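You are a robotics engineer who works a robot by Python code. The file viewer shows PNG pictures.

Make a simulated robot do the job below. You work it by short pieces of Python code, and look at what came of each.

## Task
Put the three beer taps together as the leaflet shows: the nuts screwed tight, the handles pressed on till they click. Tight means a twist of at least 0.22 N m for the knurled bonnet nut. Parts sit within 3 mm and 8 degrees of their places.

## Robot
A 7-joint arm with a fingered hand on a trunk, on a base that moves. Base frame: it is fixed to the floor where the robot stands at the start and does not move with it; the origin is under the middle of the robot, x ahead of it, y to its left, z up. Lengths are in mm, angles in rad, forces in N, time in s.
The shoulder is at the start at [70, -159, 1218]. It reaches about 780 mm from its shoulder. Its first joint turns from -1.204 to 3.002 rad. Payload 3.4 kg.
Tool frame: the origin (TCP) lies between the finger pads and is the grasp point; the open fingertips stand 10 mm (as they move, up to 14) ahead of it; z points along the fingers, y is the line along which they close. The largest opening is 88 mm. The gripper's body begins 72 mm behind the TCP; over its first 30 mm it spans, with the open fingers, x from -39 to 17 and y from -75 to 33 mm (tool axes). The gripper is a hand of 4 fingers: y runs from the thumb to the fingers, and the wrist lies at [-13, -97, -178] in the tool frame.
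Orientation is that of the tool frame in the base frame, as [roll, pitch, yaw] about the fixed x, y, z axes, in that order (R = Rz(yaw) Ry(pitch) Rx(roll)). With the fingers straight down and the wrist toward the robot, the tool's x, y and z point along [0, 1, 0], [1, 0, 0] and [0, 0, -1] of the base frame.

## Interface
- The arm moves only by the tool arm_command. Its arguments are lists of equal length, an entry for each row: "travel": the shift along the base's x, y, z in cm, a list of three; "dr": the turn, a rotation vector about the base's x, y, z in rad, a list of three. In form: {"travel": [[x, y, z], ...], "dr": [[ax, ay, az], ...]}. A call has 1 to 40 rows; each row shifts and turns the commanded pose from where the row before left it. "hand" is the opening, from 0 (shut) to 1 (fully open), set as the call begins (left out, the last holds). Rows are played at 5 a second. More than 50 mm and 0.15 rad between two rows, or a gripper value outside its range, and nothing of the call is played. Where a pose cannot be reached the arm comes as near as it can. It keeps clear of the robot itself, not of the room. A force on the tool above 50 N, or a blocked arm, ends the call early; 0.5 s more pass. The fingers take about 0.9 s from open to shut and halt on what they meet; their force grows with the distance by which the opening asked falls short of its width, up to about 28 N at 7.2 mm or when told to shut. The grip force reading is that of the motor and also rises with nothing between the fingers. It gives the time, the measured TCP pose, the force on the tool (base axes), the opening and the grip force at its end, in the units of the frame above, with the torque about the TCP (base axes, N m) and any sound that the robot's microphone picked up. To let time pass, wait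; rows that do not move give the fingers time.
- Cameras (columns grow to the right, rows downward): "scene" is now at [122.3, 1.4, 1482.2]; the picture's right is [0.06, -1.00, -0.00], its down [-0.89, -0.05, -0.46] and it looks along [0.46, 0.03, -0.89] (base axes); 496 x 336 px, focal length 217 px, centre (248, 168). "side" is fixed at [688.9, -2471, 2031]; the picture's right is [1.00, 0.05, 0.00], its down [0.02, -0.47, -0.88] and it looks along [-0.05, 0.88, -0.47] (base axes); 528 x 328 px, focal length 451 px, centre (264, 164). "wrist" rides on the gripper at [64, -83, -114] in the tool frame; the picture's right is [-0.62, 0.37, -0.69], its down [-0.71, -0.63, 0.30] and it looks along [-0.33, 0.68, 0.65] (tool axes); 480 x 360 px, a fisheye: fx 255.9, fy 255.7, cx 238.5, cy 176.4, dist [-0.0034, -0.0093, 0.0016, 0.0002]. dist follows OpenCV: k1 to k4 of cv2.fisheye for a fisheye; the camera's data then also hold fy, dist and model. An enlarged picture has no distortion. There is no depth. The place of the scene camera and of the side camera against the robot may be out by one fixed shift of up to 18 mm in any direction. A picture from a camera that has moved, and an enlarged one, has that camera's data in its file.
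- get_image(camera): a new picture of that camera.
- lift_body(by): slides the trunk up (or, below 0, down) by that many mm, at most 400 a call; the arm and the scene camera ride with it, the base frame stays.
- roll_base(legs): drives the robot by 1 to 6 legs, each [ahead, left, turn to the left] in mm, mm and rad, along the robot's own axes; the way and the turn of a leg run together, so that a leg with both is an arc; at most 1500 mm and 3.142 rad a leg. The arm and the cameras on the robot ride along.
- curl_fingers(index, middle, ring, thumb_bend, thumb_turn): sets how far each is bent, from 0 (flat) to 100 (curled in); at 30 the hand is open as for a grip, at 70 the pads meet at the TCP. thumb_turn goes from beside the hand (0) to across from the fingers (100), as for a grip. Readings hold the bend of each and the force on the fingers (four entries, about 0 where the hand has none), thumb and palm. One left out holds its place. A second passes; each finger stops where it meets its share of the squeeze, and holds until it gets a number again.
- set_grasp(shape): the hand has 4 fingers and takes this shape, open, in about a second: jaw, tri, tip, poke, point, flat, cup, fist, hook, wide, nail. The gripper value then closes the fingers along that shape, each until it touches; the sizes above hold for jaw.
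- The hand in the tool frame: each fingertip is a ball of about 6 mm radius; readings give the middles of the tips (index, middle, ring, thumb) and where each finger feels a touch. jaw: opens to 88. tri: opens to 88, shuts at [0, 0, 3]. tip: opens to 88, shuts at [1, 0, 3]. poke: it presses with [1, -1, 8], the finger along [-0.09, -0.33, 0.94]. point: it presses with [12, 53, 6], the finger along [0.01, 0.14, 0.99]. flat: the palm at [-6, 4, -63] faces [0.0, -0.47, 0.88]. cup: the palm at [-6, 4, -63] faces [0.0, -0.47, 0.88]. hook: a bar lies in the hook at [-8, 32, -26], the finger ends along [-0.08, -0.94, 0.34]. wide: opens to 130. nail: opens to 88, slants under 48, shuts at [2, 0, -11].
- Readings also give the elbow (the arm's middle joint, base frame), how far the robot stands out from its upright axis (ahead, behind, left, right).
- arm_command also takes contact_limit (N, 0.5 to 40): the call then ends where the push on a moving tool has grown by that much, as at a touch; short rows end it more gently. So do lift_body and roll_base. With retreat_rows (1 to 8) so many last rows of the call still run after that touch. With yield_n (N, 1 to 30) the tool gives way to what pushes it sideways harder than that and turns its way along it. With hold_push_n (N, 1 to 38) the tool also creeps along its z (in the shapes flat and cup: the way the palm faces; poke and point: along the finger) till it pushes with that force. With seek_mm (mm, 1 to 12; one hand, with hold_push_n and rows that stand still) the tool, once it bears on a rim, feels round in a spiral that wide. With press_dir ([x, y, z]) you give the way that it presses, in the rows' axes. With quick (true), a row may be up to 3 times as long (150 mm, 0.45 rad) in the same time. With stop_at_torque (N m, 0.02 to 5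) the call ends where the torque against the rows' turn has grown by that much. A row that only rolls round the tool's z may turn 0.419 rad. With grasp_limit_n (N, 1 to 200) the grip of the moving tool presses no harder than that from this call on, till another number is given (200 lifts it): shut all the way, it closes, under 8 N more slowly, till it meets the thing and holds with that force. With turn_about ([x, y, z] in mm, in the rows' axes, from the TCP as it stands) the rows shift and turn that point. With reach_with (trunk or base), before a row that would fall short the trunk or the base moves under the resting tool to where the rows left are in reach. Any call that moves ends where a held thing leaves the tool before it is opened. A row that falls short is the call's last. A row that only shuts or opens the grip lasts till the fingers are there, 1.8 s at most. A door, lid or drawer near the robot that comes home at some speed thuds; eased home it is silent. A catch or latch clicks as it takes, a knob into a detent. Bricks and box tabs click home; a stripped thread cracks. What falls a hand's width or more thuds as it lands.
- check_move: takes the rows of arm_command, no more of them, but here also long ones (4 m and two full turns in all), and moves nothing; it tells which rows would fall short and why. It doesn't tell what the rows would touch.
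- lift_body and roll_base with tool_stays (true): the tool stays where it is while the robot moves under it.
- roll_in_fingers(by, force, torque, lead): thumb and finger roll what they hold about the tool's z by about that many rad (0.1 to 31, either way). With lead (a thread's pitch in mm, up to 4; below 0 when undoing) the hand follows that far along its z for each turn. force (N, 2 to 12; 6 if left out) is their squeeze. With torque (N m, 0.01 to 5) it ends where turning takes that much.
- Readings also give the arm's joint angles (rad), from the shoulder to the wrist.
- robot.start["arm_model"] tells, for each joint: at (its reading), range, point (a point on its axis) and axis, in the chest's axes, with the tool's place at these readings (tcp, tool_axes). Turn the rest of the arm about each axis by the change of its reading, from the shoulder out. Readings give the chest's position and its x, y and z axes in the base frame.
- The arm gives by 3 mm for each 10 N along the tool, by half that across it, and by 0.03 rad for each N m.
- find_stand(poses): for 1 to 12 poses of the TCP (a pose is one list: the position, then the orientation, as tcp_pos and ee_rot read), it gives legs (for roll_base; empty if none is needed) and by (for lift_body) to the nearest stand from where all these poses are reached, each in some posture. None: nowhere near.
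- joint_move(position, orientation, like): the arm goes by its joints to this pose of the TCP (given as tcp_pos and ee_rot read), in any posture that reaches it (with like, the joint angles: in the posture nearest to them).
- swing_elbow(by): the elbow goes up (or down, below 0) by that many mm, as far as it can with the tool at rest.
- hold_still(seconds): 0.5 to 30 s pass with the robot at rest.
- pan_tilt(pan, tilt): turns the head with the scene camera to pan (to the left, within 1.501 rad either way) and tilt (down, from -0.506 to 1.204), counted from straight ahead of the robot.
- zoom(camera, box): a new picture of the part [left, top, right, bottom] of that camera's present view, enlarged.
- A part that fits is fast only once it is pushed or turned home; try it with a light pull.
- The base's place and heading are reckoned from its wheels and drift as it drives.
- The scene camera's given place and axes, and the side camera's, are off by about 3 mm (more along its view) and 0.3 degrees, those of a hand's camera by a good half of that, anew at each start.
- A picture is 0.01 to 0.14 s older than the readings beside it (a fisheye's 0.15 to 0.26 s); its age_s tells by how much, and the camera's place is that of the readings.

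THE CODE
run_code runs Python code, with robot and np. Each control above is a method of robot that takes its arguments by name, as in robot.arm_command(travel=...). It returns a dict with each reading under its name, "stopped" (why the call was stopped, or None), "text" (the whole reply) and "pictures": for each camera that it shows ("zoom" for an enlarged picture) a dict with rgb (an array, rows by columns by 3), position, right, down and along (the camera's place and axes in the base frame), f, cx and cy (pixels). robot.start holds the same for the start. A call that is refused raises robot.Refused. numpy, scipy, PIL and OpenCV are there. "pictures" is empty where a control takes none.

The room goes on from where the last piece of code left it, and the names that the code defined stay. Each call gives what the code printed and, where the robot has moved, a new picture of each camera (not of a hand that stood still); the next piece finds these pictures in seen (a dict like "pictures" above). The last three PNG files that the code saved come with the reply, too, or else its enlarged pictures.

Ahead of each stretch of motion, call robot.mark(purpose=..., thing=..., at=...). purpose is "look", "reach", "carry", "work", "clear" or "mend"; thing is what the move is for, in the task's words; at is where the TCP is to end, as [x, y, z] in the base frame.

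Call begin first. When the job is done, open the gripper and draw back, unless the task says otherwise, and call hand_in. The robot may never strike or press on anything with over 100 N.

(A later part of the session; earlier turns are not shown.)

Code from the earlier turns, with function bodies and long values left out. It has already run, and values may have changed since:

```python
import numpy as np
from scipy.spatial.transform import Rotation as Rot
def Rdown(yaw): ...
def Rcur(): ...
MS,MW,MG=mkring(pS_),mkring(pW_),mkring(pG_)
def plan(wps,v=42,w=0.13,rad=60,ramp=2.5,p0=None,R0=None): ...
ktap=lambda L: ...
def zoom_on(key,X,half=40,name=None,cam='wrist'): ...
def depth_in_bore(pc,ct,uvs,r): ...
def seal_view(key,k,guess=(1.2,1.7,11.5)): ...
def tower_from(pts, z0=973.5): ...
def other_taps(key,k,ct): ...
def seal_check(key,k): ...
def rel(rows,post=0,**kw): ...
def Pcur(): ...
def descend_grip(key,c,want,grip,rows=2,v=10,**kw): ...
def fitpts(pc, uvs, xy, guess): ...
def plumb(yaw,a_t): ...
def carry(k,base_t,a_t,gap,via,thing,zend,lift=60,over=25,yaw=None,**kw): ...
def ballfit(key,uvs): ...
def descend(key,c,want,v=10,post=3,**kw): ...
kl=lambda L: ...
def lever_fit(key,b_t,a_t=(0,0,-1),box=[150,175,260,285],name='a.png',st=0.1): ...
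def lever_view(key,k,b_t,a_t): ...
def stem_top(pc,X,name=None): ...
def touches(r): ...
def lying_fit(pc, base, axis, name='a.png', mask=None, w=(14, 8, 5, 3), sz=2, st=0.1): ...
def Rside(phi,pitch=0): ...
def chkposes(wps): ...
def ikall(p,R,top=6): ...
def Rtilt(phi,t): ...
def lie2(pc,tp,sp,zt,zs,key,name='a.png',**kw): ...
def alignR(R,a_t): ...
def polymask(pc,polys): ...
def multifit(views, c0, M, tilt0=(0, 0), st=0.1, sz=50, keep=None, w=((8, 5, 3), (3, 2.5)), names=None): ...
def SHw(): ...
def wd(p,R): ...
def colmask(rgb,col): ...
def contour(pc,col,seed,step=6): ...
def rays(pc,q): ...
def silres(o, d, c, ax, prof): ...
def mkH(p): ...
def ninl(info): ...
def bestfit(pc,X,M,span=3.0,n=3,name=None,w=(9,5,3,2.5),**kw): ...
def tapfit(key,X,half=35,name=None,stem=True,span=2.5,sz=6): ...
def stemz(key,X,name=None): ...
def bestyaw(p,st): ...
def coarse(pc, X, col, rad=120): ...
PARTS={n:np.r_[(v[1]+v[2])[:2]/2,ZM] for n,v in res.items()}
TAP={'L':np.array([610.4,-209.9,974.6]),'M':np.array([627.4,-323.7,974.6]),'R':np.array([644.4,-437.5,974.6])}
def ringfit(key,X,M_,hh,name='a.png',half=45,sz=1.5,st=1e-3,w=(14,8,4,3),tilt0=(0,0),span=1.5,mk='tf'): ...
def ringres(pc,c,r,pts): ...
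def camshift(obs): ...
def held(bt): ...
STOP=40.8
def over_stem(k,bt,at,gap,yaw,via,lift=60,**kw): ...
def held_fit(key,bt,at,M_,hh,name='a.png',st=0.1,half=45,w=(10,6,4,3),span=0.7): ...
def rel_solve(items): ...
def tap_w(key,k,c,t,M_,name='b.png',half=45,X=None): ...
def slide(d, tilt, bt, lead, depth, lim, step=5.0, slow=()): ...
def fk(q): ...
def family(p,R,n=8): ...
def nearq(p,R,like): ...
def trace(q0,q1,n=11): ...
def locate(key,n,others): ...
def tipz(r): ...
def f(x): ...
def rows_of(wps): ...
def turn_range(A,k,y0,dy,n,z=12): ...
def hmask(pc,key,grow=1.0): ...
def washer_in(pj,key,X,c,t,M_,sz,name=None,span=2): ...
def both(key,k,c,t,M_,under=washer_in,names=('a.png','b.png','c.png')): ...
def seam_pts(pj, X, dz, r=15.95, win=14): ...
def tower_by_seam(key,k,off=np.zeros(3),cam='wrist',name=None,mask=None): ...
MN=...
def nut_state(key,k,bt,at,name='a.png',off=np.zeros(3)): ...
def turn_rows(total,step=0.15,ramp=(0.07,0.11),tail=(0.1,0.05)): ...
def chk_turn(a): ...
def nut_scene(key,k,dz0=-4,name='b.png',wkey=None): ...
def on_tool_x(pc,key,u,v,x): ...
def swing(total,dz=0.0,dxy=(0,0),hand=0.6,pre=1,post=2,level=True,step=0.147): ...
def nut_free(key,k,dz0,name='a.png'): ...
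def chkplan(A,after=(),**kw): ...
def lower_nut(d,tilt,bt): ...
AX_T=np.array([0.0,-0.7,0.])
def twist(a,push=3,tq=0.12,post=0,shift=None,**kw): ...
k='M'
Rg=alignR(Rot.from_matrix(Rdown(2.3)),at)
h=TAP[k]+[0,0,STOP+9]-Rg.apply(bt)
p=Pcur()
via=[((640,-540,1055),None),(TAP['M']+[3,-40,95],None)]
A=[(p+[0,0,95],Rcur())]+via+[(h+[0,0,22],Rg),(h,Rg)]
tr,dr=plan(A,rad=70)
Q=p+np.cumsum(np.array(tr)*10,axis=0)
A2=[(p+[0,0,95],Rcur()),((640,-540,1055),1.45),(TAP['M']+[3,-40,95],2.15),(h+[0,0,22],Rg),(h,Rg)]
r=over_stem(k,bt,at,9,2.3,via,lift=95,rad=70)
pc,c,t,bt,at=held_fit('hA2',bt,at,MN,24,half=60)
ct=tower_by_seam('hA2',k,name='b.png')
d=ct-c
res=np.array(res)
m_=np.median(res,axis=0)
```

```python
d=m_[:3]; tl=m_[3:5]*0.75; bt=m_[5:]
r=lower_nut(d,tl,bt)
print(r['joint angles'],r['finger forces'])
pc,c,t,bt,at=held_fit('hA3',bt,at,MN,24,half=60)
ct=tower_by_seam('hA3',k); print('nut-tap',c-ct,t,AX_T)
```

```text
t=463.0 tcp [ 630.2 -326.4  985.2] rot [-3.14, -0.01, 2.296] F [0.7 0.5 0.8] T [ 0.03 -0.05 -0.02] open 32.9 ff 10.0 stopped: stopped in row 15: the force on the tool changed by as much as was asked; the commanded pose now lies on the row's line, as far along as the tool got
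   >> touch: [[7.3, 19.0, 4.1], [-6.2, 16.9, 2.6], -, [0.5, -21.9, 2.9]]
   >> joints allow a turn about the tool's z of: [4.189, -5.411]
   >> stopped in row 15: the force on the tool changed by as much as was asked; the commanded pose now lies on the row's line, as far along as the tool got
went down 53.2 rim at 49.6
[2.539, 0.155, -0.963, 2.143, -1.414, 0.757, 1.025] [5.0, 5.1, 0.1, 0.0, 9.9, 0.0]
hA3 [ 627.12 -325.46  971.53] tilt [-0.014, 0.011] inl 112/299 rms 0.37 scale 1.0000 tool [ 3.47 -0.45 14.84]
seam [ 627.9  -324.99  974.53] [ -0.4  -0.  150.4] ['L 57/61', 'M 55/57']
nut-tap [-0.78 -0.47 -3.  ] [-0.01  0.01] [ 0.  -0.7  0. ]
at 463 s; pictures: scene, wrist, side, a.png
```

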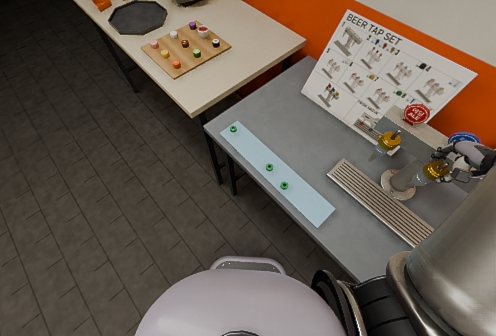

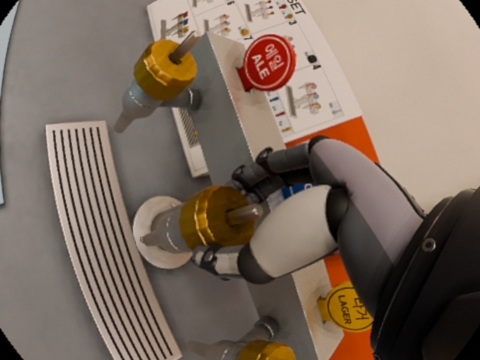

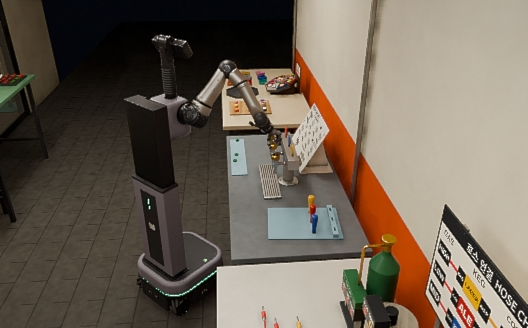

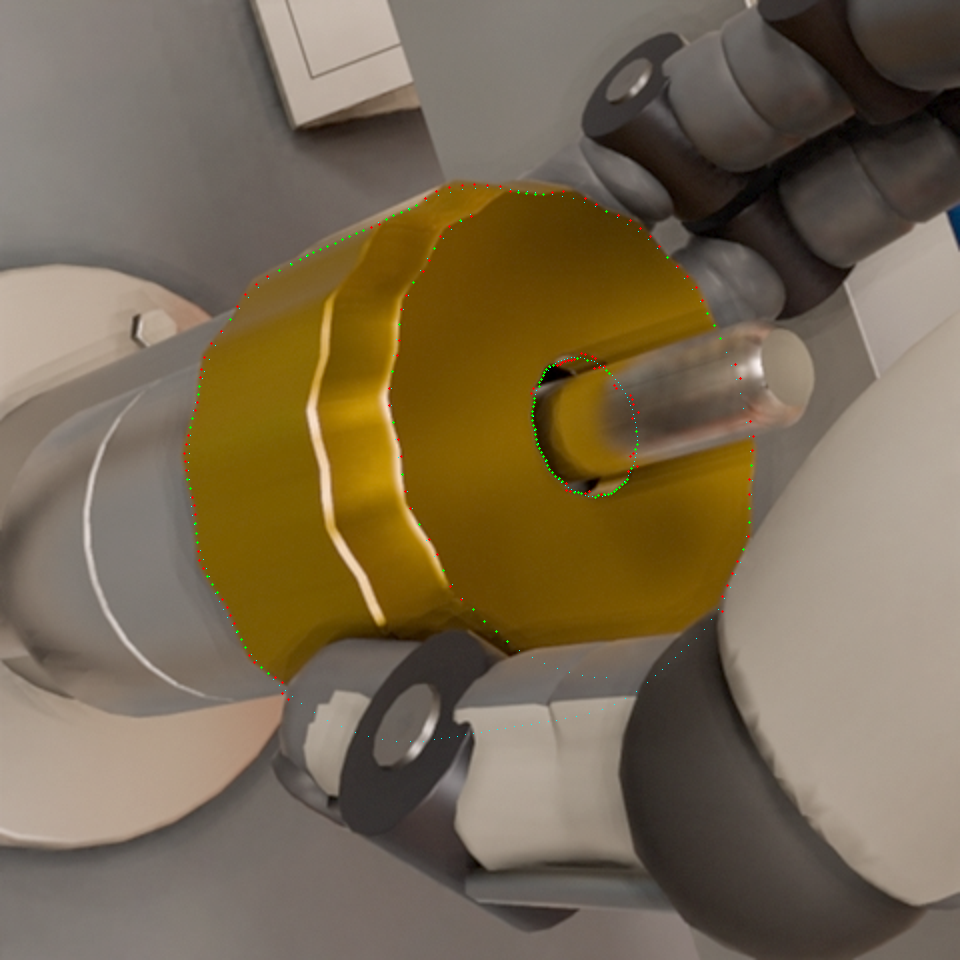

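```python
AX_T=np.array([1.0,-1.1,0])
robot.mark(purpose='work',thing='bonnet nut of the middle tap',at=(TAP['M']+[0,0,3]).tolist())
r=twist(turn_rows(-4.1),push=2.5)
print(r['text'][:900])
```

```text
t=469.6 tcp [ 628.5 -323.8  985. ] rot [3.141, -0.013, -1.801] F [-1.2  1.2  1. ] T [ 0.01 -0.01  0.01] open 33.4 ff 10.5 stopped: None
   >> touch: [[6.8, 19.5, 2.8], [-5.8, 17.9, 2.7], -, [0.8, -20.7, 2.2]]
   >> joints allow a turn about the tool's z of: [0.175, -3.84]
turned -4.10 of -4.10, dz -0.2 [2.009, 0.229, -1.042, 1.316, 0.853, -1.78, 3.032] [459.0, -259.2, 1270.2] [5.7, 5.0, 0.1, 0.0, 8.9, 0.1] None
time_s: 469.6
tcp_pos: [628.5, -323.8, 985.0]
ee_rot: [3.141, -0.013, -1.801]
contact_force: [-1.2, 1.2, 1.0]
wrist_torque: [0.01, -0.01, 0.01]
opening: 33.4
finger_force: 10.5
shape: tri
bend: [54.0, 56.0, 100.0, 55.0, 100.0]
finger forces: [5.7, 5.0, 0.1, 0.0, 8.9, 0.1]
fingertips: [[7.0, 22.7, 3.3], [-8.0, 22.4, 2.6], [-22.2, -2.5, -54.8], [-0.2, -25.3, 1.8]]
touch: [[6.8, 19.5, 2.8], [-5.8, 17.9, 2.7], -, [0.8, -20.7, 2.2]]
joint angles: [2.009, 0.229, -1.042, 1.316, 0.853, -1.78, 3.032]
elbow: [459.0, -259.2, 1270.2]
joints allow a turn about the tool's z of: [0.175, -3.84]
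trunk travel left (down, up): [-793.0, 47.0]
robot x, y, heading: [73.5, -365.3, 0.924]
stands out: [468.0, 250.0, 263.0, 560.0]
chest position: [74.6, -366.3, 1169.8]
chest axes: [[0.599, 0.8007, -0.0008], [-0.8007, 0.599, 0.001], [0.0013, 0.0, 1.0]]
head pan, tilt: [0.056, 1.091]
at 470 s; pictures: scene, wrist, side
```

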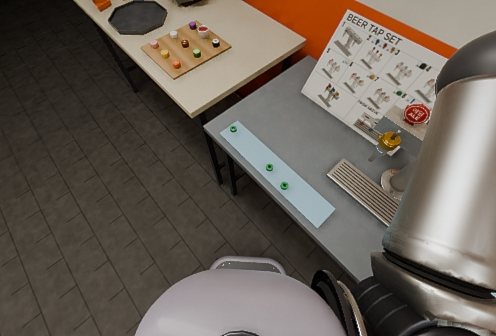

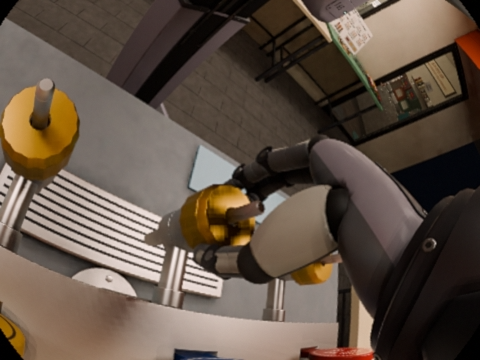

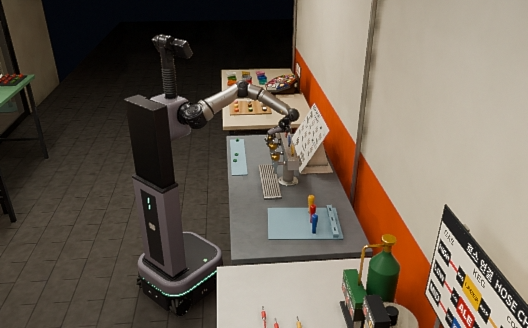

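```python
r=swing(4.1,dz=0.0)
c,t,ct=nut_free('fA1','M',-4.8)
print(nut_scene('sA1','M',-4.8))
```

```text
t=477.2 tcp [ 630.3 -328.   982.8] rot [3.141, -0.001, 2.299] F [-0.3 -0.8  0. ] T [-0.01  0.04 -0.01] open 53.2 ff 0.1 stopped: None
   >> mean force: [-0.23, -0.23, -0.27]
   >> joints allow a turn about the tool's z of: [0.0, -5.411]
[2.946, 0.473, -0.833, 2.147, -1.641, 0.269, 0.953] [399.8, -439.7, 1403.5]
seam [ 628.05 -324.25  975.01] [ -0.4  -0.  158.9] ['L 59/64', 'M 58/61']
nut-tap [-0.76 -0.01 -4.09] tilt [0.004, 0.002] inl 130/298 rms 0.42 scale 1.0000 on axis: base -4.91 side [ 0.   -0.01] tool [ 4.35  0.01 14.11]
nut base over rim -4.87 side [0.02 0.15] inl 166/269 rms 0.40 scale 1.0000
-4.867282211609677
at 477 s; pictures: scene, wrist, side, a.png, b.png
```

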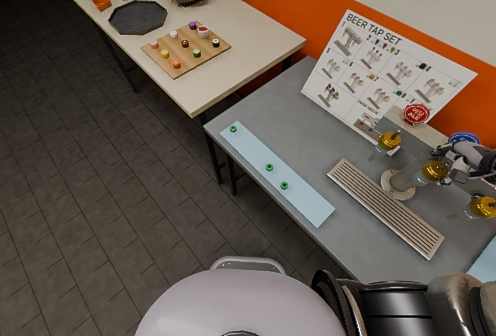

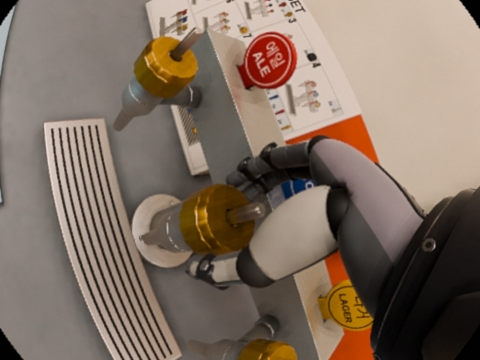

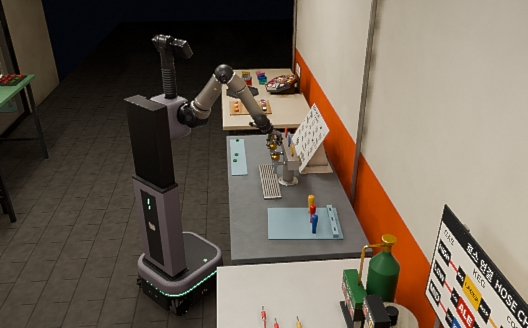

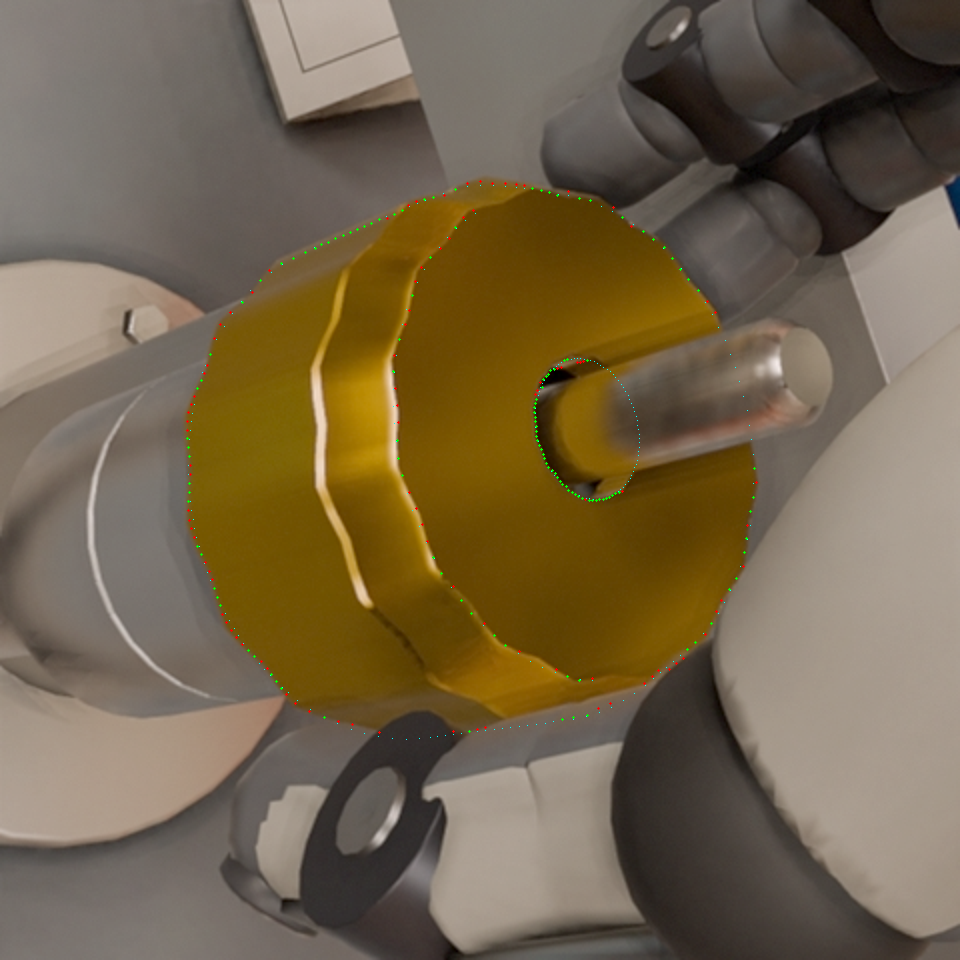

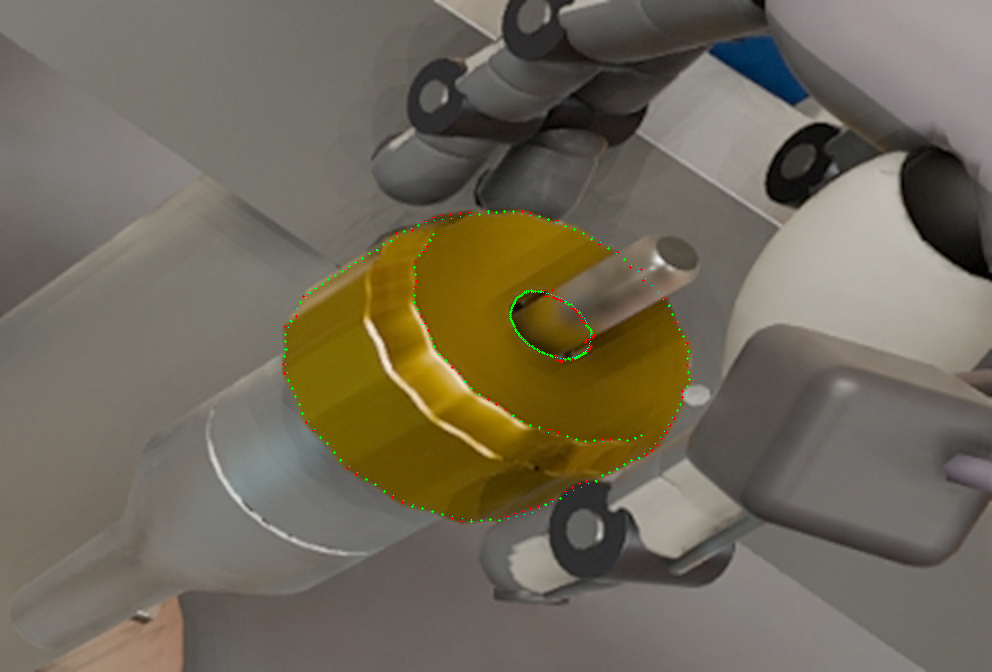

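```python
AX_T=np.array([0.5,-0.9,0])
sh=Rcur().apply([1.6,0,0])
r=twist([0]+turn_rows(-4.1),push=1.5,hand=0,grasp_limit_n=9,shift=sh)
```

```text
t=484.2 tcp [ 626.  -326.   981.9] rot [3.14, 0.001, -1.8] F [-3.  -2.3  2.1] T [-0.01  0.05  0.01] open 33.5 ff 9.3 stopped: None
   >> touch: [[5.6, 18.7, 3.7], [-7.4, 18.5, 4.0], -, [-1.4, -21.8, 2.3]]
   >> joints allow a turn about the tool's z of: [0.175, -3.84]
turned -4.10 of -4.10, dz -0.9 [2.033, 0.244, -1.012, 1.328, 0.831, -1.752, 3.032] [462.6, -264.9, 1271.6] [5.8, 6.0, 0.0, 0.0, 8.4, 0.0] None
at 484 s; pictures: scene, wrist, side
```

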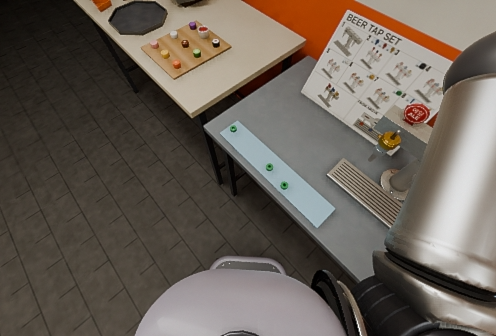

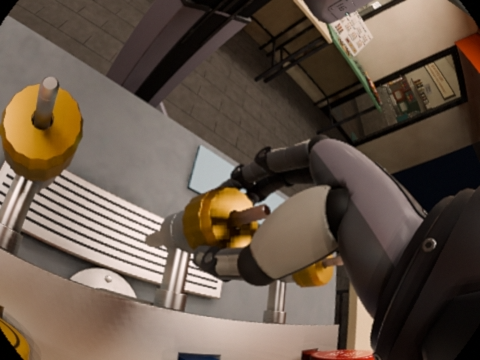

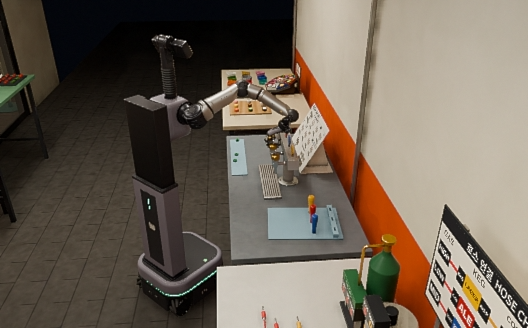

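```python
r=swing(4.1,dz=1.0)
c,t,ct=nut_free('fA2','M',-6.2)
```

```text
t=492.2 tcp [ 629.3 -326.3  981.3] rot [-3.14, 0.002, 2.303] F [-0.4  0.3 -0.3] T [ 0.01  0.   -0.02] open 52.6 ff 0.1 stopped: None
   >> mean force: [-0.33, 0.13, -0.11]
   >> joints allow a turn about the tool's z of: [0.0, -5.411]
[2.943, 0.473, -0.826, 2.154, -1.609, 0.267, 0.922] [396.3, -439.1, 1398.4]
seam [ 626.76 -325.1   974.57] [ -0.1  -0.  157.4] ['L 58/63', 'M 51/56']
nut-tap [-1.26 -0.03 -4.98] tilt [0.002, 0.009] inl 114/299 rms 0.39 scale 1.0000 on axis: base -6.21 side [-0.    0.01] tool [ 2.14 -0.67 13.03]
at 492 s; pictures: scene, wrist, side, a.png
```

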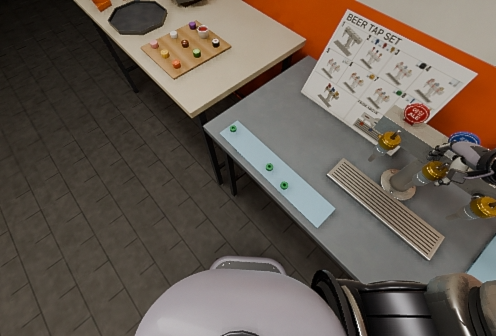

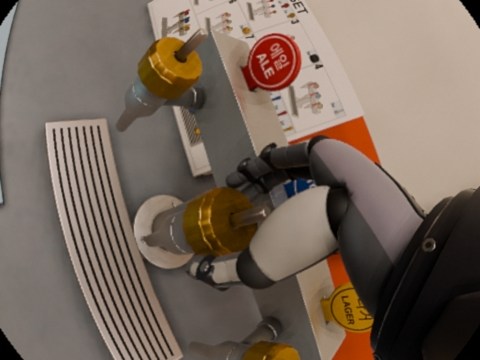

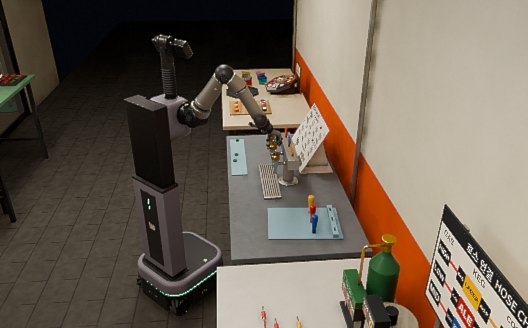

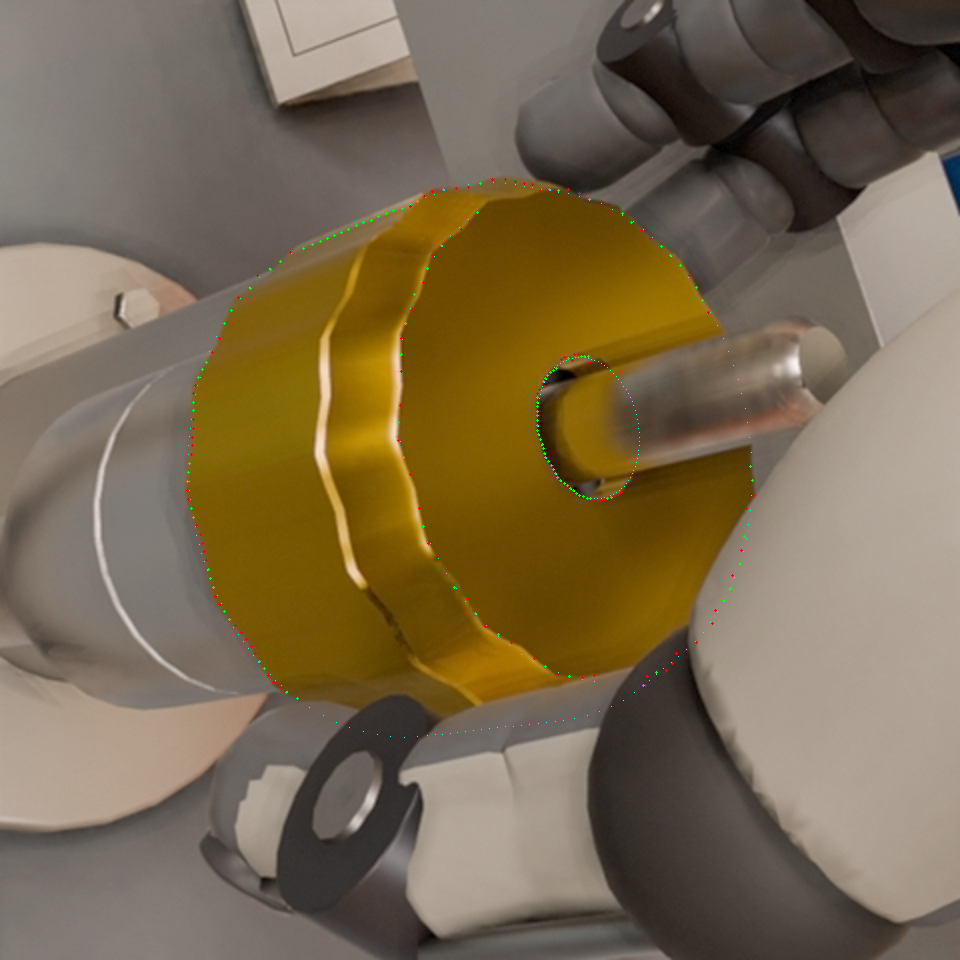

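```python
AX_T=np.array([0.8,-1.2,0])
r=twist([0]+turn_rows(-4.1),push=1.5,hand=0,grasp_limit_n=9,shift=Rcur().apply([-0.5,0,0]))
assert r['stopped'] is None and np.linalg.norm(r['contact_force'])<7
r=swing(4.1,dz=1.0)
c,t,ct=nut_free('fA3','M',-7.5)
```

```text
t=500.9 tcp [ 626.6 -324.2  980.1] rot [3.139, 0.003, -1.799] F [-3.7  2.3  0.3] T [-0.01  0.01  0.04] open 32.5 ff 9.8 stopped: None
   >> touch: [[6.9, 17.5, 3.6], [-5.9, 16.9, 4.2], -, [0.5, -23.1, 3.5]]
   >> joints allow a turn about the tool's z of: [0.175, -3.84]
turned -4.10 of -4.10, dz -1.2 [2.028, 0.241, -1.014, 1.33, 0.836, -1.754, 3.028] [460.4, -262.2, 1271.8] [6.3, 5.6, 0.1, 0.0, 8.3, 0.0] None
 t=508.5 tcp [ 629.4 -328.4  980.2] rot [-3.14, -0.006, 2.302] F [ 0.1 -0.3 -0.9] T [-0.01 -0.01 -0.01] open 53.9 ff 0.0 stopped: None
   >> mean force: [-0.53, 0.26, -0.13]
   >> joints allow a turn about the tool's z of: [0.0, -5.411]
[2.946, 0.485, -0.831, 2.147, -1.632, 0.267, 0.935] [402.3, -443.4, 1399.3]
seam [ 627.54 -325.46  974.86] [ -0.1  -0.  160.1] ['L 59/61', 'M 50/57']
nut-tap [-0.81 -0.39 -6.73] tilt [-0.008, 0.006] inl 113/299 rms 0.39 scale 1.0000 on axis: base -7.56 side [ 0.02 -0.22] tool [ 3.25 -0.44 13.39]
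at 509 s; pictures: scene, wrist, side, a.png
```

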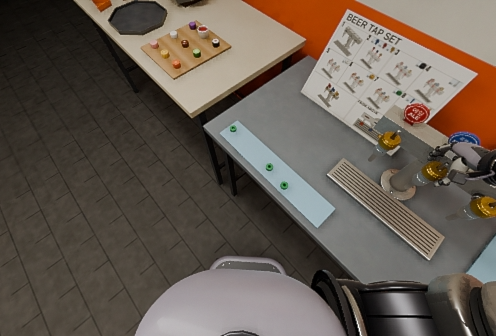

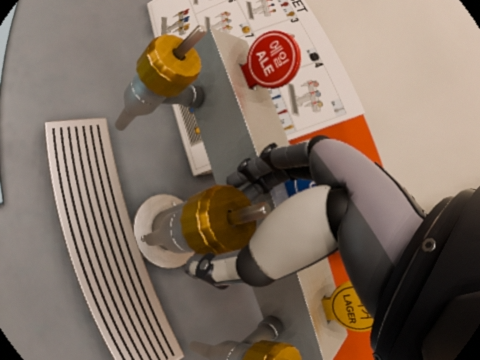

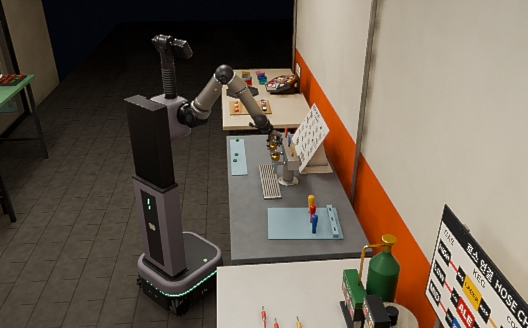

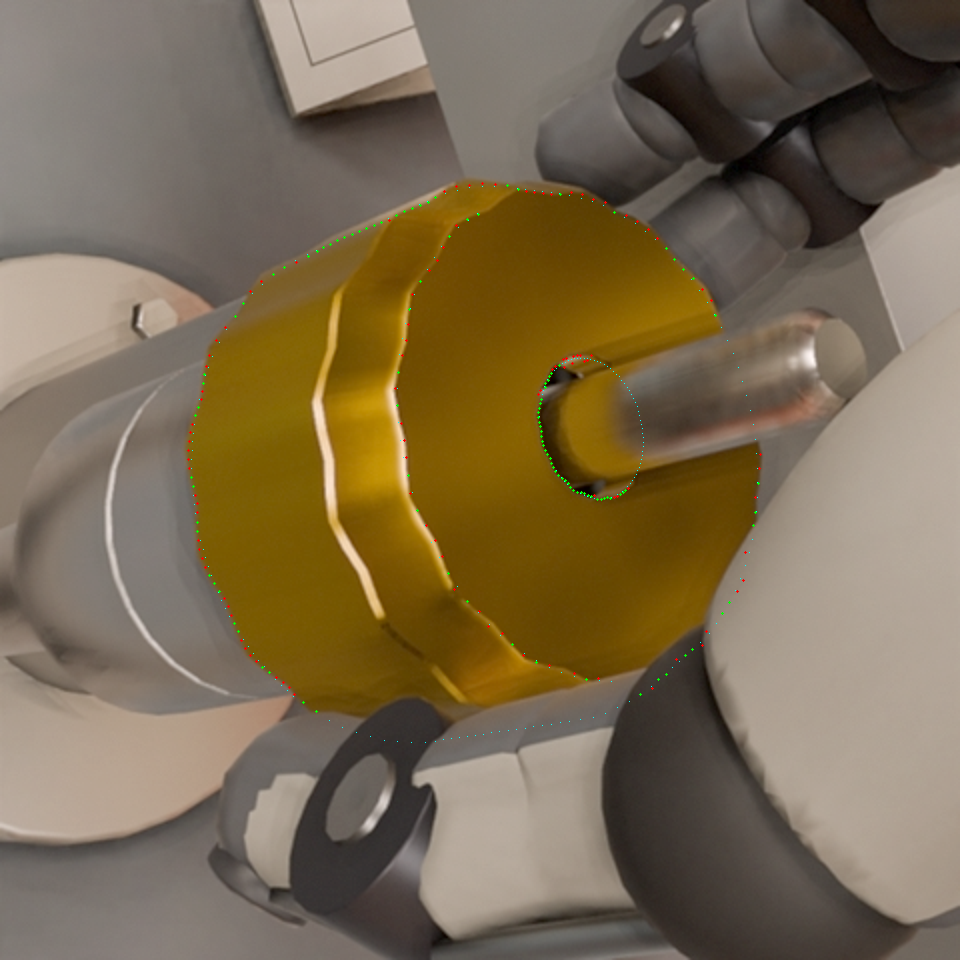

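```python
AX_T=np.array([0.6,-0.8,0])
r=twist([0]+turn_rows(-4.1),push=1.5,hand=0,grasp_limit_n=9,shift=Rcur().apply([0.6,-0.4,0]))
assert r['stopped'] is None and np.linalg.norm(r['contact_force'])<7
r=swing(3.9,dz=1.0)
c,t,ct=nut_free('fA4','M',-8.85)
```

```text
t=516.8 tcp [ 625.8 -327.4  977. ] rot [-3.141, -0.005, -1.8] F [-0.9 -1.2  2.1] T [0.03 0.03 0.02] open 34.8 ff 8.5 stopped: None
   >> touch: [[6.5, 20.7, 3.3], [-7.0, 18.9, 4.1], -, [0.3, -21.7, 2.5]]
   >> joints allow a turn about the tool's z of: [0.175, -3.84]
turned -4.10 of -4.10, dz -3.2 [2.019, 0.241, -1.018, 1.326, 0.838, -1.751, 3.03] [462.9, -261.8, 1269.2] [5.1, 5.1, 0.0, 0.1, 8.5, 0.0] None
 t=524.2 tcp [ 628.7 -327.5  977.9] rot [-3.137, 0.001, 2.105] F [ 0.6  0.2 -0.6] T [-0.02 -0.02  0.03] open 53.0 ff 0.0 stopped: None
   >> mean force: [-0.29, 0.58, -0.08]
   >> joints allow a turn about the tool's z of: [4.014, 0.0]
[2.941, 0.469, -0.784, 2.203, -0.885, 0.168, 0.386] [397.4, -438.9, 1404.3]
seam [ 626.63 -325.13  975.54] [ -0.   -0.  154.8] ['L 58/62', 'M 52/59']
nut-tap [-0.72 -0.12 -8.22] tilt [-0.009, 0.009] inl 104/299 rms 0.43 scale 1.0000 on axis: base -8.86 side [-0.01 -0.08] tool [ 3.04 -0.19 12.35]
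at 524 s; pictures: scene, wrist, side, a.png
```

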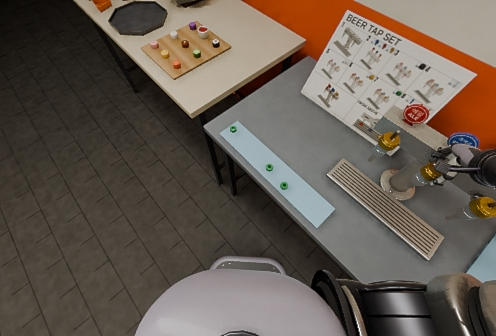

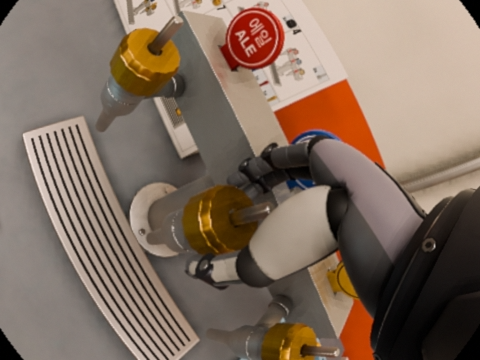

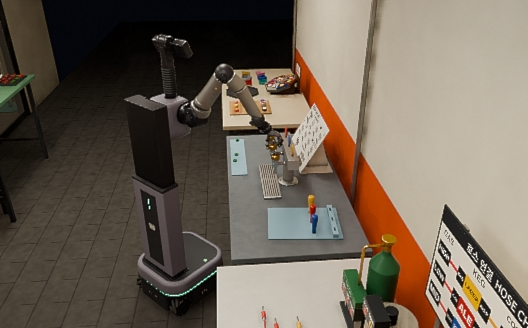

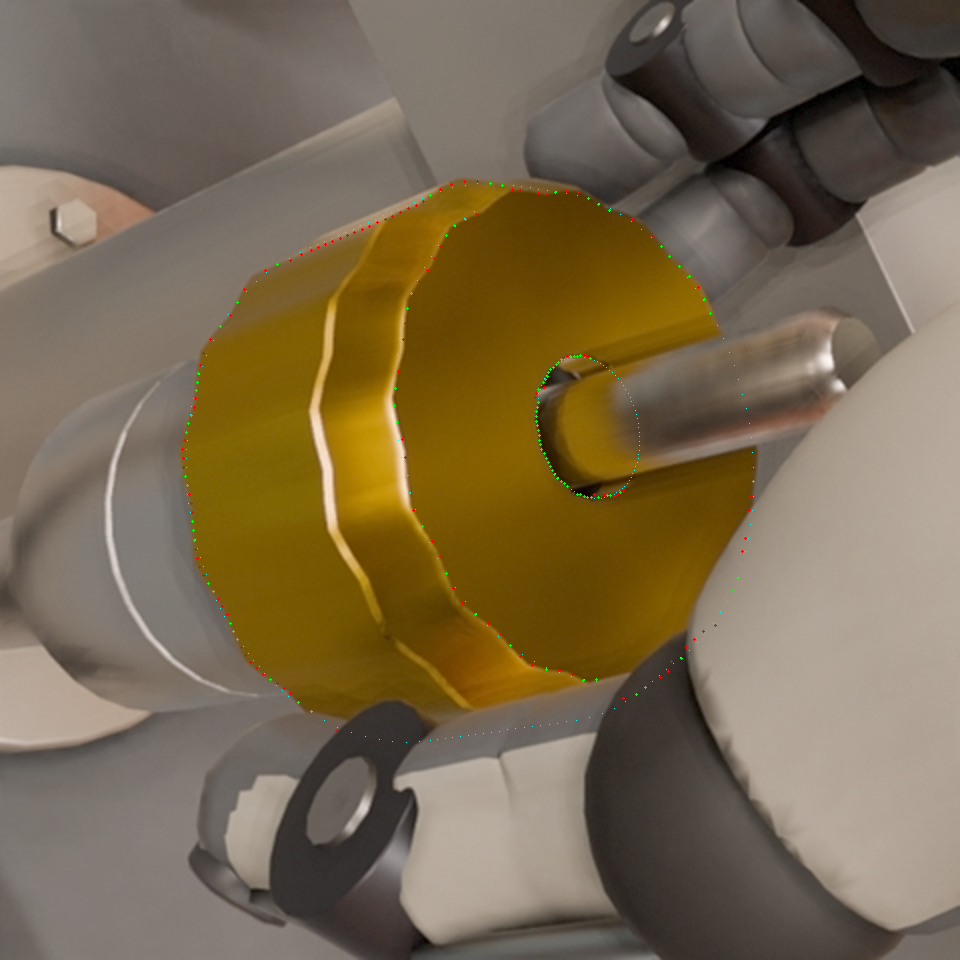

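```python
a=[0,-0.07,-0.11]+[-0.145]*15+[-0.11]+[-0.09]*12
print(sum(a),len(a))
r=twist(a,push=1.5,hand=0,grasp_limit_n=9,shift=Rcur().apply([0.5,-0.3,0]))
```

```text
-3.545 31
 t=531.7 tcp [ 626.9 -326.7  974.1] rot [3.141, 0.005, -0.81] F [ 0.9 -2.6 -0.6] T [ 0.01 -0.03  0.08] open 33.8 ff 9.0 stopped: stopped in row 26: the torque grew by the amount asked; the commanded pose is now the measured one
   >> touch: [[6.5, 20.3, 3.2], [-6.1, 19.1, 2.6], -, [-0.9, -21.9, 3.2]]
   >> joints allow a turn about the tool's z of: [1.047, -2.967]
   >> stopped in row 26: the torque grew by the amount asked; the commanded pose is now the measured one
turned -2.92 of -3.54, dz -3.8 [1.95, -0.014, -1.037, 1.417, 0.534, -1.534, 2.244] [419.4, -205.5, 1262.9] [4.9, 5.1, 0.0, 0.1, 7.6, 0.0] None
at 532 s; pictures: scene, wrist, side
```

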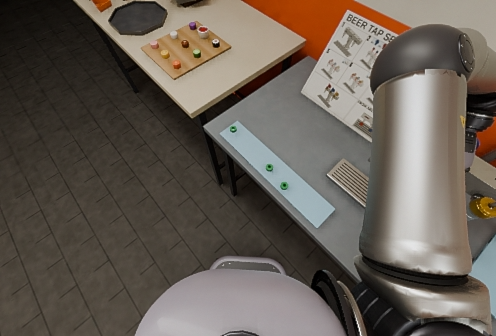

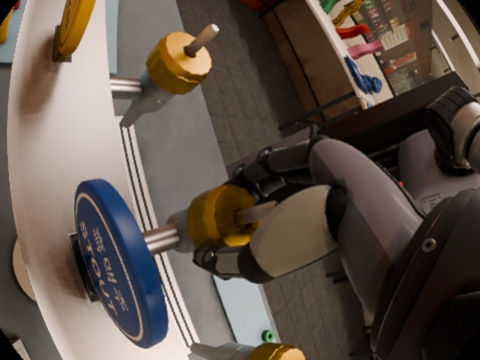

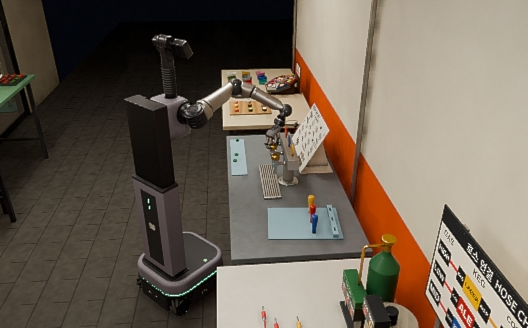

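```python
r=twist([0,0]+[-0.03]*6,push=0,tq=0.24,hand=0,grasp_limit_n=16,post=2)
print(r['text'][:400])
```

```text
t=534.9 tcp [ 626.8 -327.2  973.8] rot [3.141, 0.002, -0.978] F [ 0.6 -1.8 -0.2] T [0.   0.02 0.29] open 31.9 ff 16.8 stopped: None
   >> mean force: [1.46, -2.89, 0.06]
   >> touch: [[5.6, 19.5, 3.3], [-7.2, 18.7, 3.9], -, [-1.1, -21.6, 2.0]]
   >> joints allow a turn about the tool's z of: [0.873, -3.142]
turned -0.17 of -0.18, dz -0.3 [1.939, 0.033, -1.045, 1.372, 0.586, -1.613, 2.37] [429.8, -211.4, 1259.5] [9.7, 8.4, 0.0, 0.0, 15.1, 0.1] None
time_s: 534.9
tcp_pos: [626.8, -327.2, 973.8]
ee_rot: [3.141, 0.002, -0.978]
contact_force: [0.6, -1.8, -0.2]
mean force: [1.46, -2.89, 0.06]
wrist_torque: [0.0, 0.02, 0.29]
opening: 31.9
finger_force: 16.8
shape: tri
bend: [55.0, 55.0, 100.0, 58.0, 100.0]
finger forces: [9.7, 8.4, 0.0, 0.0, 15.1, 0.1]
fingertips: [[8.1, 22.0, 2.2], [-7.7, 21.5, 4.1], [-20.4, -2.9, -55.5], [-0.1, -24.8, 1.9]]
touc
at 535 s; pictures: scene, wrist, side
```

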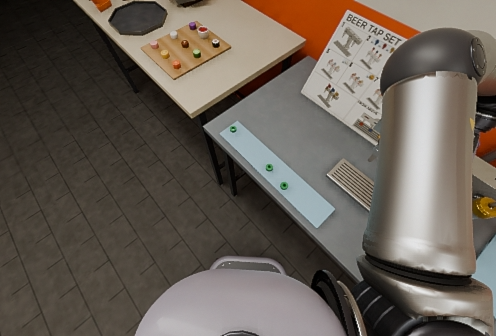

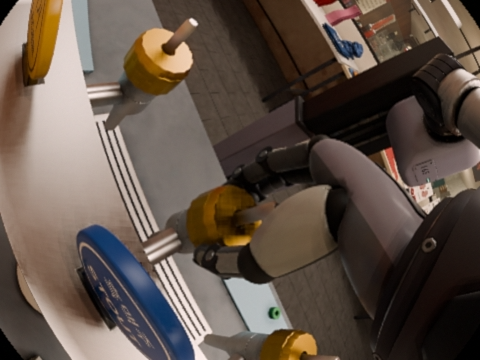

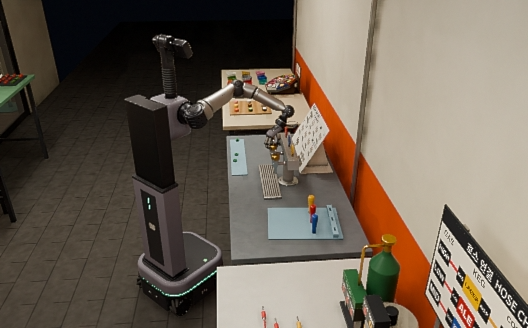

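```python
r=twist([-0.03],push=0,tq=0,post=2)
```

```text
t=535.6 tcp [ 626.8 -327.1  973.8] rot [3.137, 0.002, -1.006] F [ 0.5 -3.3  1. ] T [-0.03  0.01  0.34] open 31.8 ff 15.9 stopped: None
   >> mean force: [1.69, -2.62, -0.17]
   >> touch: [[6.4, 18.9, 2.6], [-6.9, 19.3, 3.9], -, [-0.9, -20.9, 2.2]]
   >> joints allow a turn about the tool's z of: [0.873, -3.142]
turned -0.03 of -0.03, dz 0.0 [1.937, 0.042, -1.045, 1.363, 0.595, -1.628, 2.393] [430.5, -214.7, 1258.0] [9.9, 8.6, 0.1, 0.0, 15.0, 0.0] None
at 536 s; pictures: scene, wrist, side
```

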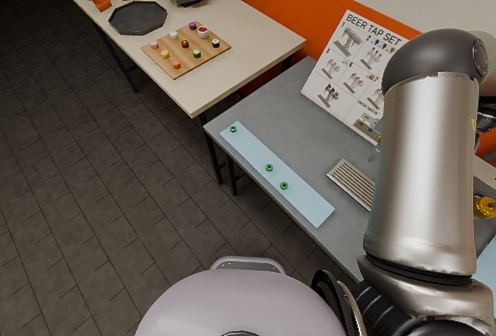

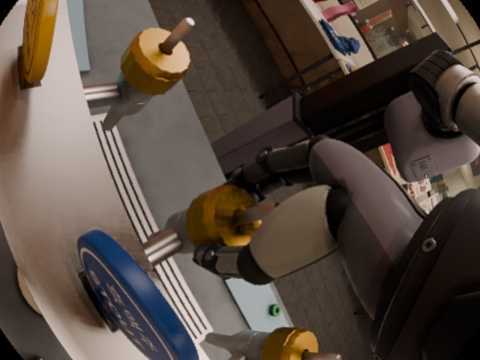

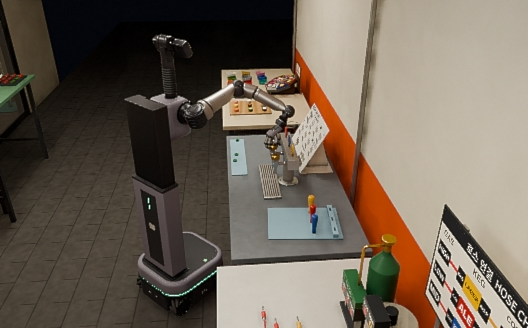

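```python
p=Pcur()
print(MG)
for g in ['g3','g2','g1']:
    X=PARTS[g]
    for yw in [-0.6,-0.2,0.2,0.6,1.0,1.4,1.8,2.1]:
        y1=-1.0+0.35*(yw+1.0)
        A=[(p+[0,0,72],Rcur()),((540,-230,1040),y1),(X+[15,-10,130],yw),(X+[0,0,30],yw)]
        print(g,yw,wd(X+[0,0,11],yw)[1],chkplan(A,rad=40))
```

```text
{'hulls': [[(np.float64(11.894157953278029), 0.0), (np.float64(12.320364201155618), np.float64(0.4262062478775895)), (np.float64(12.320364201155618), np.float64(11.355980208586278)), (np.float64(11.602547029302393), np.float64(12.073797380439503))]], 'rings': [(np.float64(5.786710479014053), np.float64(12.073797380439503), 'all')]}
g3 -0.6 480 ok 15 rows
g3 -0.2 475 ok 15 rows
g3 0.2 459 ok 16 rows
g3 0.6 435 ok 19 rows
g3 1.0 405 ok 22 rows
g3 1.4 373 ok 25 rows
g3 1.8 344 ok 28 rows
g3 2.1 328 ok 30 rows
g2 -0.6 547 would fall short: row 12, 13, 14, 15, 16, 17 (row 12: the arm would meet the robot's body; short by 13.0 mm an
g2 -0.2 543 ok 17 rows
g2 0.2 529 ok 17 rows
g2 0.6 505 ok 19 rows
g2 1.0 474 ok 22 rows
g2 1.4 440 ok 25 rows
g2 1.8 408 ok 28 rows
g2 2.1 390 ok 30 rows
g1 -0.6 724 would fall short: row 12, 13, 14, 15, 16, 17, 18, 19, 20, 21 (row 12: the arm would meet the robot's body; sho
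g1 -0.2 725 would fall short: row 13, 14, 15, 16, 17, 18, 19, 20 (row 13: joint 6, 7 at its end (1 is at the shoulder); sh
g1 0.2 714 would fall short: row 14, 15, 16, 17, 18, 19, 21 (row 14: the arm is stretched; short by 32.0 mm and 0.052 rad
g1 0.6 692 would fall short: row 15, 16, 17, 18, 19, 20, 21 (row 15: joint 2 at its end (1 is at the shoulder); short by 
g1 1.0 660 would fall short: row 17, 18, 19, 20, 21, 23 (row 17: joint 2 at its end (1 is at the shoulder); short by 8.0 
g1 1.4 624 would fall short: row 21, 22, 23, 24, 25 (row 21: joint 2 at its end (1 is at the shoulder); short by 26.0 mm 
g1 1.8 589 would fall short: row 26, 27, 28 (row 26: the arm would meet the robot's body; short by 9.0 mm and 0.0 rad; th
g1 2.1 567 ok 30 rows
at 536 s; pictures: scene, wrist, side
```

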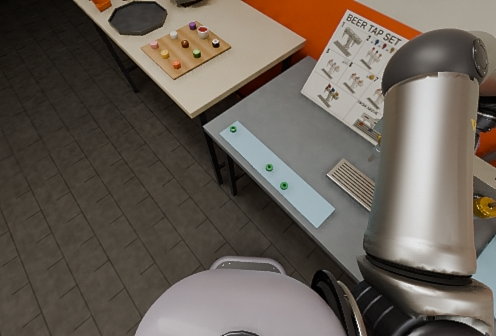

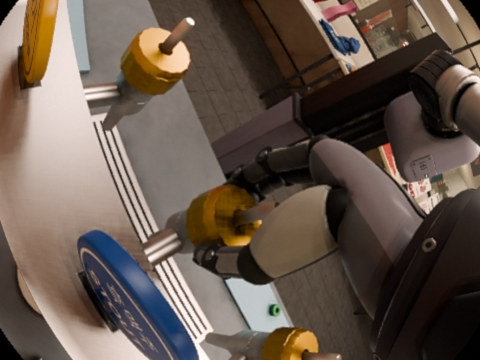

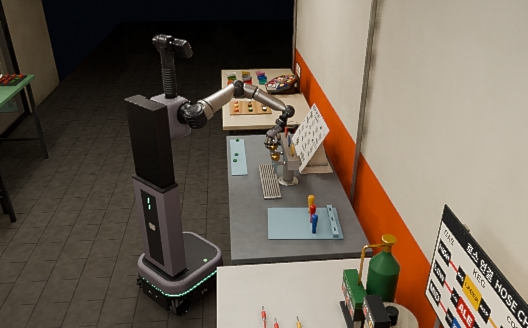

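```python
def trip(g,yg,k,yk):
    X=PARTS[g]; T=TAP[k]
    return [(X+[15,-10,130],yg),(X+[0,0,11],yg),(X+[0,0,100],yg),(T+[-90,40,70],yk),(T+[0,0,80],yk),(T+[0,0,25],yk),(T+[0,0,75],yk),(T+[-90,40,70],yk)]
p=Pcur()
for (y3,yL,y1,yM,y2,yR) in [(1.2,1.7,2.7,1.9,1.8,1.4),(1.0,1.4,2.5,1.9,1.6,1.2),(1.4,1.9,2.9,2.0,1.9,1.5),(0.6,1.2,2.4,1.7,1.4,1.0)]:
    A=[(p+[0,0,72],Rcur()),((540,-230,1040),-1+0.35*(y3+1))]+trip('g3',y3,'L',yL)+trip('g1',y1,'M',yM)
    print((y3,yL,y1,yM),chkposes(A)[:200])
    A=[(p+[0,0,72],Rcur()),((540,-230,1040),-1+0.35*(y3+1))]+trip('g3',y3,'L',yL)+trip('g2',y2,'R',yR)
    print((y3,yL,y2,yR),chkposes(A)[:200])
for y1 in (2.3,2.5,2.7,2.9):
    A=[(p+[0,0,72],Rcur()),((540,-230,1040),-1+0.35*(y1+1))]+trip('g1',y1,'L',2.0)+trip('g2',1.9,'M',1.7)
    print('g1 first',y1,wd(PARTS['g1']+[0,0,11],y1),chkposes(A)[:200])
```

```text
(1.2, 1.7, 2.7, 1.9) would fall short: row 4, 14 (row 4: the arm would meet the robot's body; short by 4.0 mm and 0.0 rad; the last pose is in reach with the trunk moved by -50.0 mm; with reach_with the robot looks for a 
(1.2, 1.7, 1.8, 1.4) would fall short: row 4, 14, 15, 16, 18 (row 4: the arm would meet the robot's body; short by 4.0 mm and 0.0 rad; the last pose is in reach with the trunk moved by -50.0 mm; with reach_with the robot 
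(1.0, 1.4, 2.5, 1.9) would fall short: row 14, 15, 16, 17, 18 (row 14: the arm would meet the robot's body; short by 85.0 mm and 0.105 rad; the last pose is in reach with the trunk moved by -50.0 mm; with reach_with the r
(1.0, 1.4, 1.6, 1.2) would fall short: row 14, 15, 18 (row 14: joint 4 at its end (1 is at the shoulder); short by 195.0 mm and 0.175 rad; the last pose is in reach with the trunk moved by -100.0 mm; with reach_with the r
(1.4, 1.9, 2.9, 2.0) every row is in reach
(1.4, 1.9, 1.9, 1.5) would fall short: row 14, 15, 16, 17, 18 (row 14: joint 4 at its end (1 is at the shoulder); short by 243.0 mm and 0.209 rad; the last pose is in reach with the trunk moved by -50.0 mm; with reach_wit
(0.6, 1.2, 2.4, 1.7) would fall short: row 14, 15, 18 (row 14: the arm would meet the robot's body; short by 79.0 mm and 0.122 rad; the last pose is in reach with the trunk moved by -50.0 mm; with reach_with the robot loo
(0.6, 1.2, 1.4, 1.0) would fall short: row 14, 18 (row 14: joint 4 at its end (1 is at the shoulder); short by 146.0 mm and 0.122 rad; another posture of the arm reaches the last pose; with reach_with the robot looks for 
g1 first 2.3 (array([312., 101., 956.]), 555) would fall short: row 14 (row 14: joint 4 at its end (1 is at the shoulder); short by 86.0 mm and 0.052 rad; the last pose is in reach with the trunk moved by -50.0 mm; with reach_with the robot looks
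g1 first 2.5 (array([328.,  90., 956.]), 547) would fall short: row 14 (row 14: joint 4 at its end (1 is at the shoulder); short by 86.0 mm and 0.052 rad; the last pose is in reach with the trunk moved by -50.0 mm; with reach_with the robot looks
g1 first 2.7 (array([346.,  82., 956.]), 543) would fall short: row 6, 10, 14, 18 (row 6: the arm would meet the robot's body; short by 10.0 mm and 0.017 rad; the last pose is in reach with the trunk moved by -50.0 mm; with reach_with the robot l
g1 first 2.9 (array([365.,  78., 956.]), 544) would fall short: row 14 (row 14: joint 4 at its end (1 is at the shoulder); short by 85.0 mm and 0.052 rad; the last pose is in reach with the trunk moved by -50.0 mm; with reach_with the robot looks
at 536 s; pictures: scene, wrist, side
```

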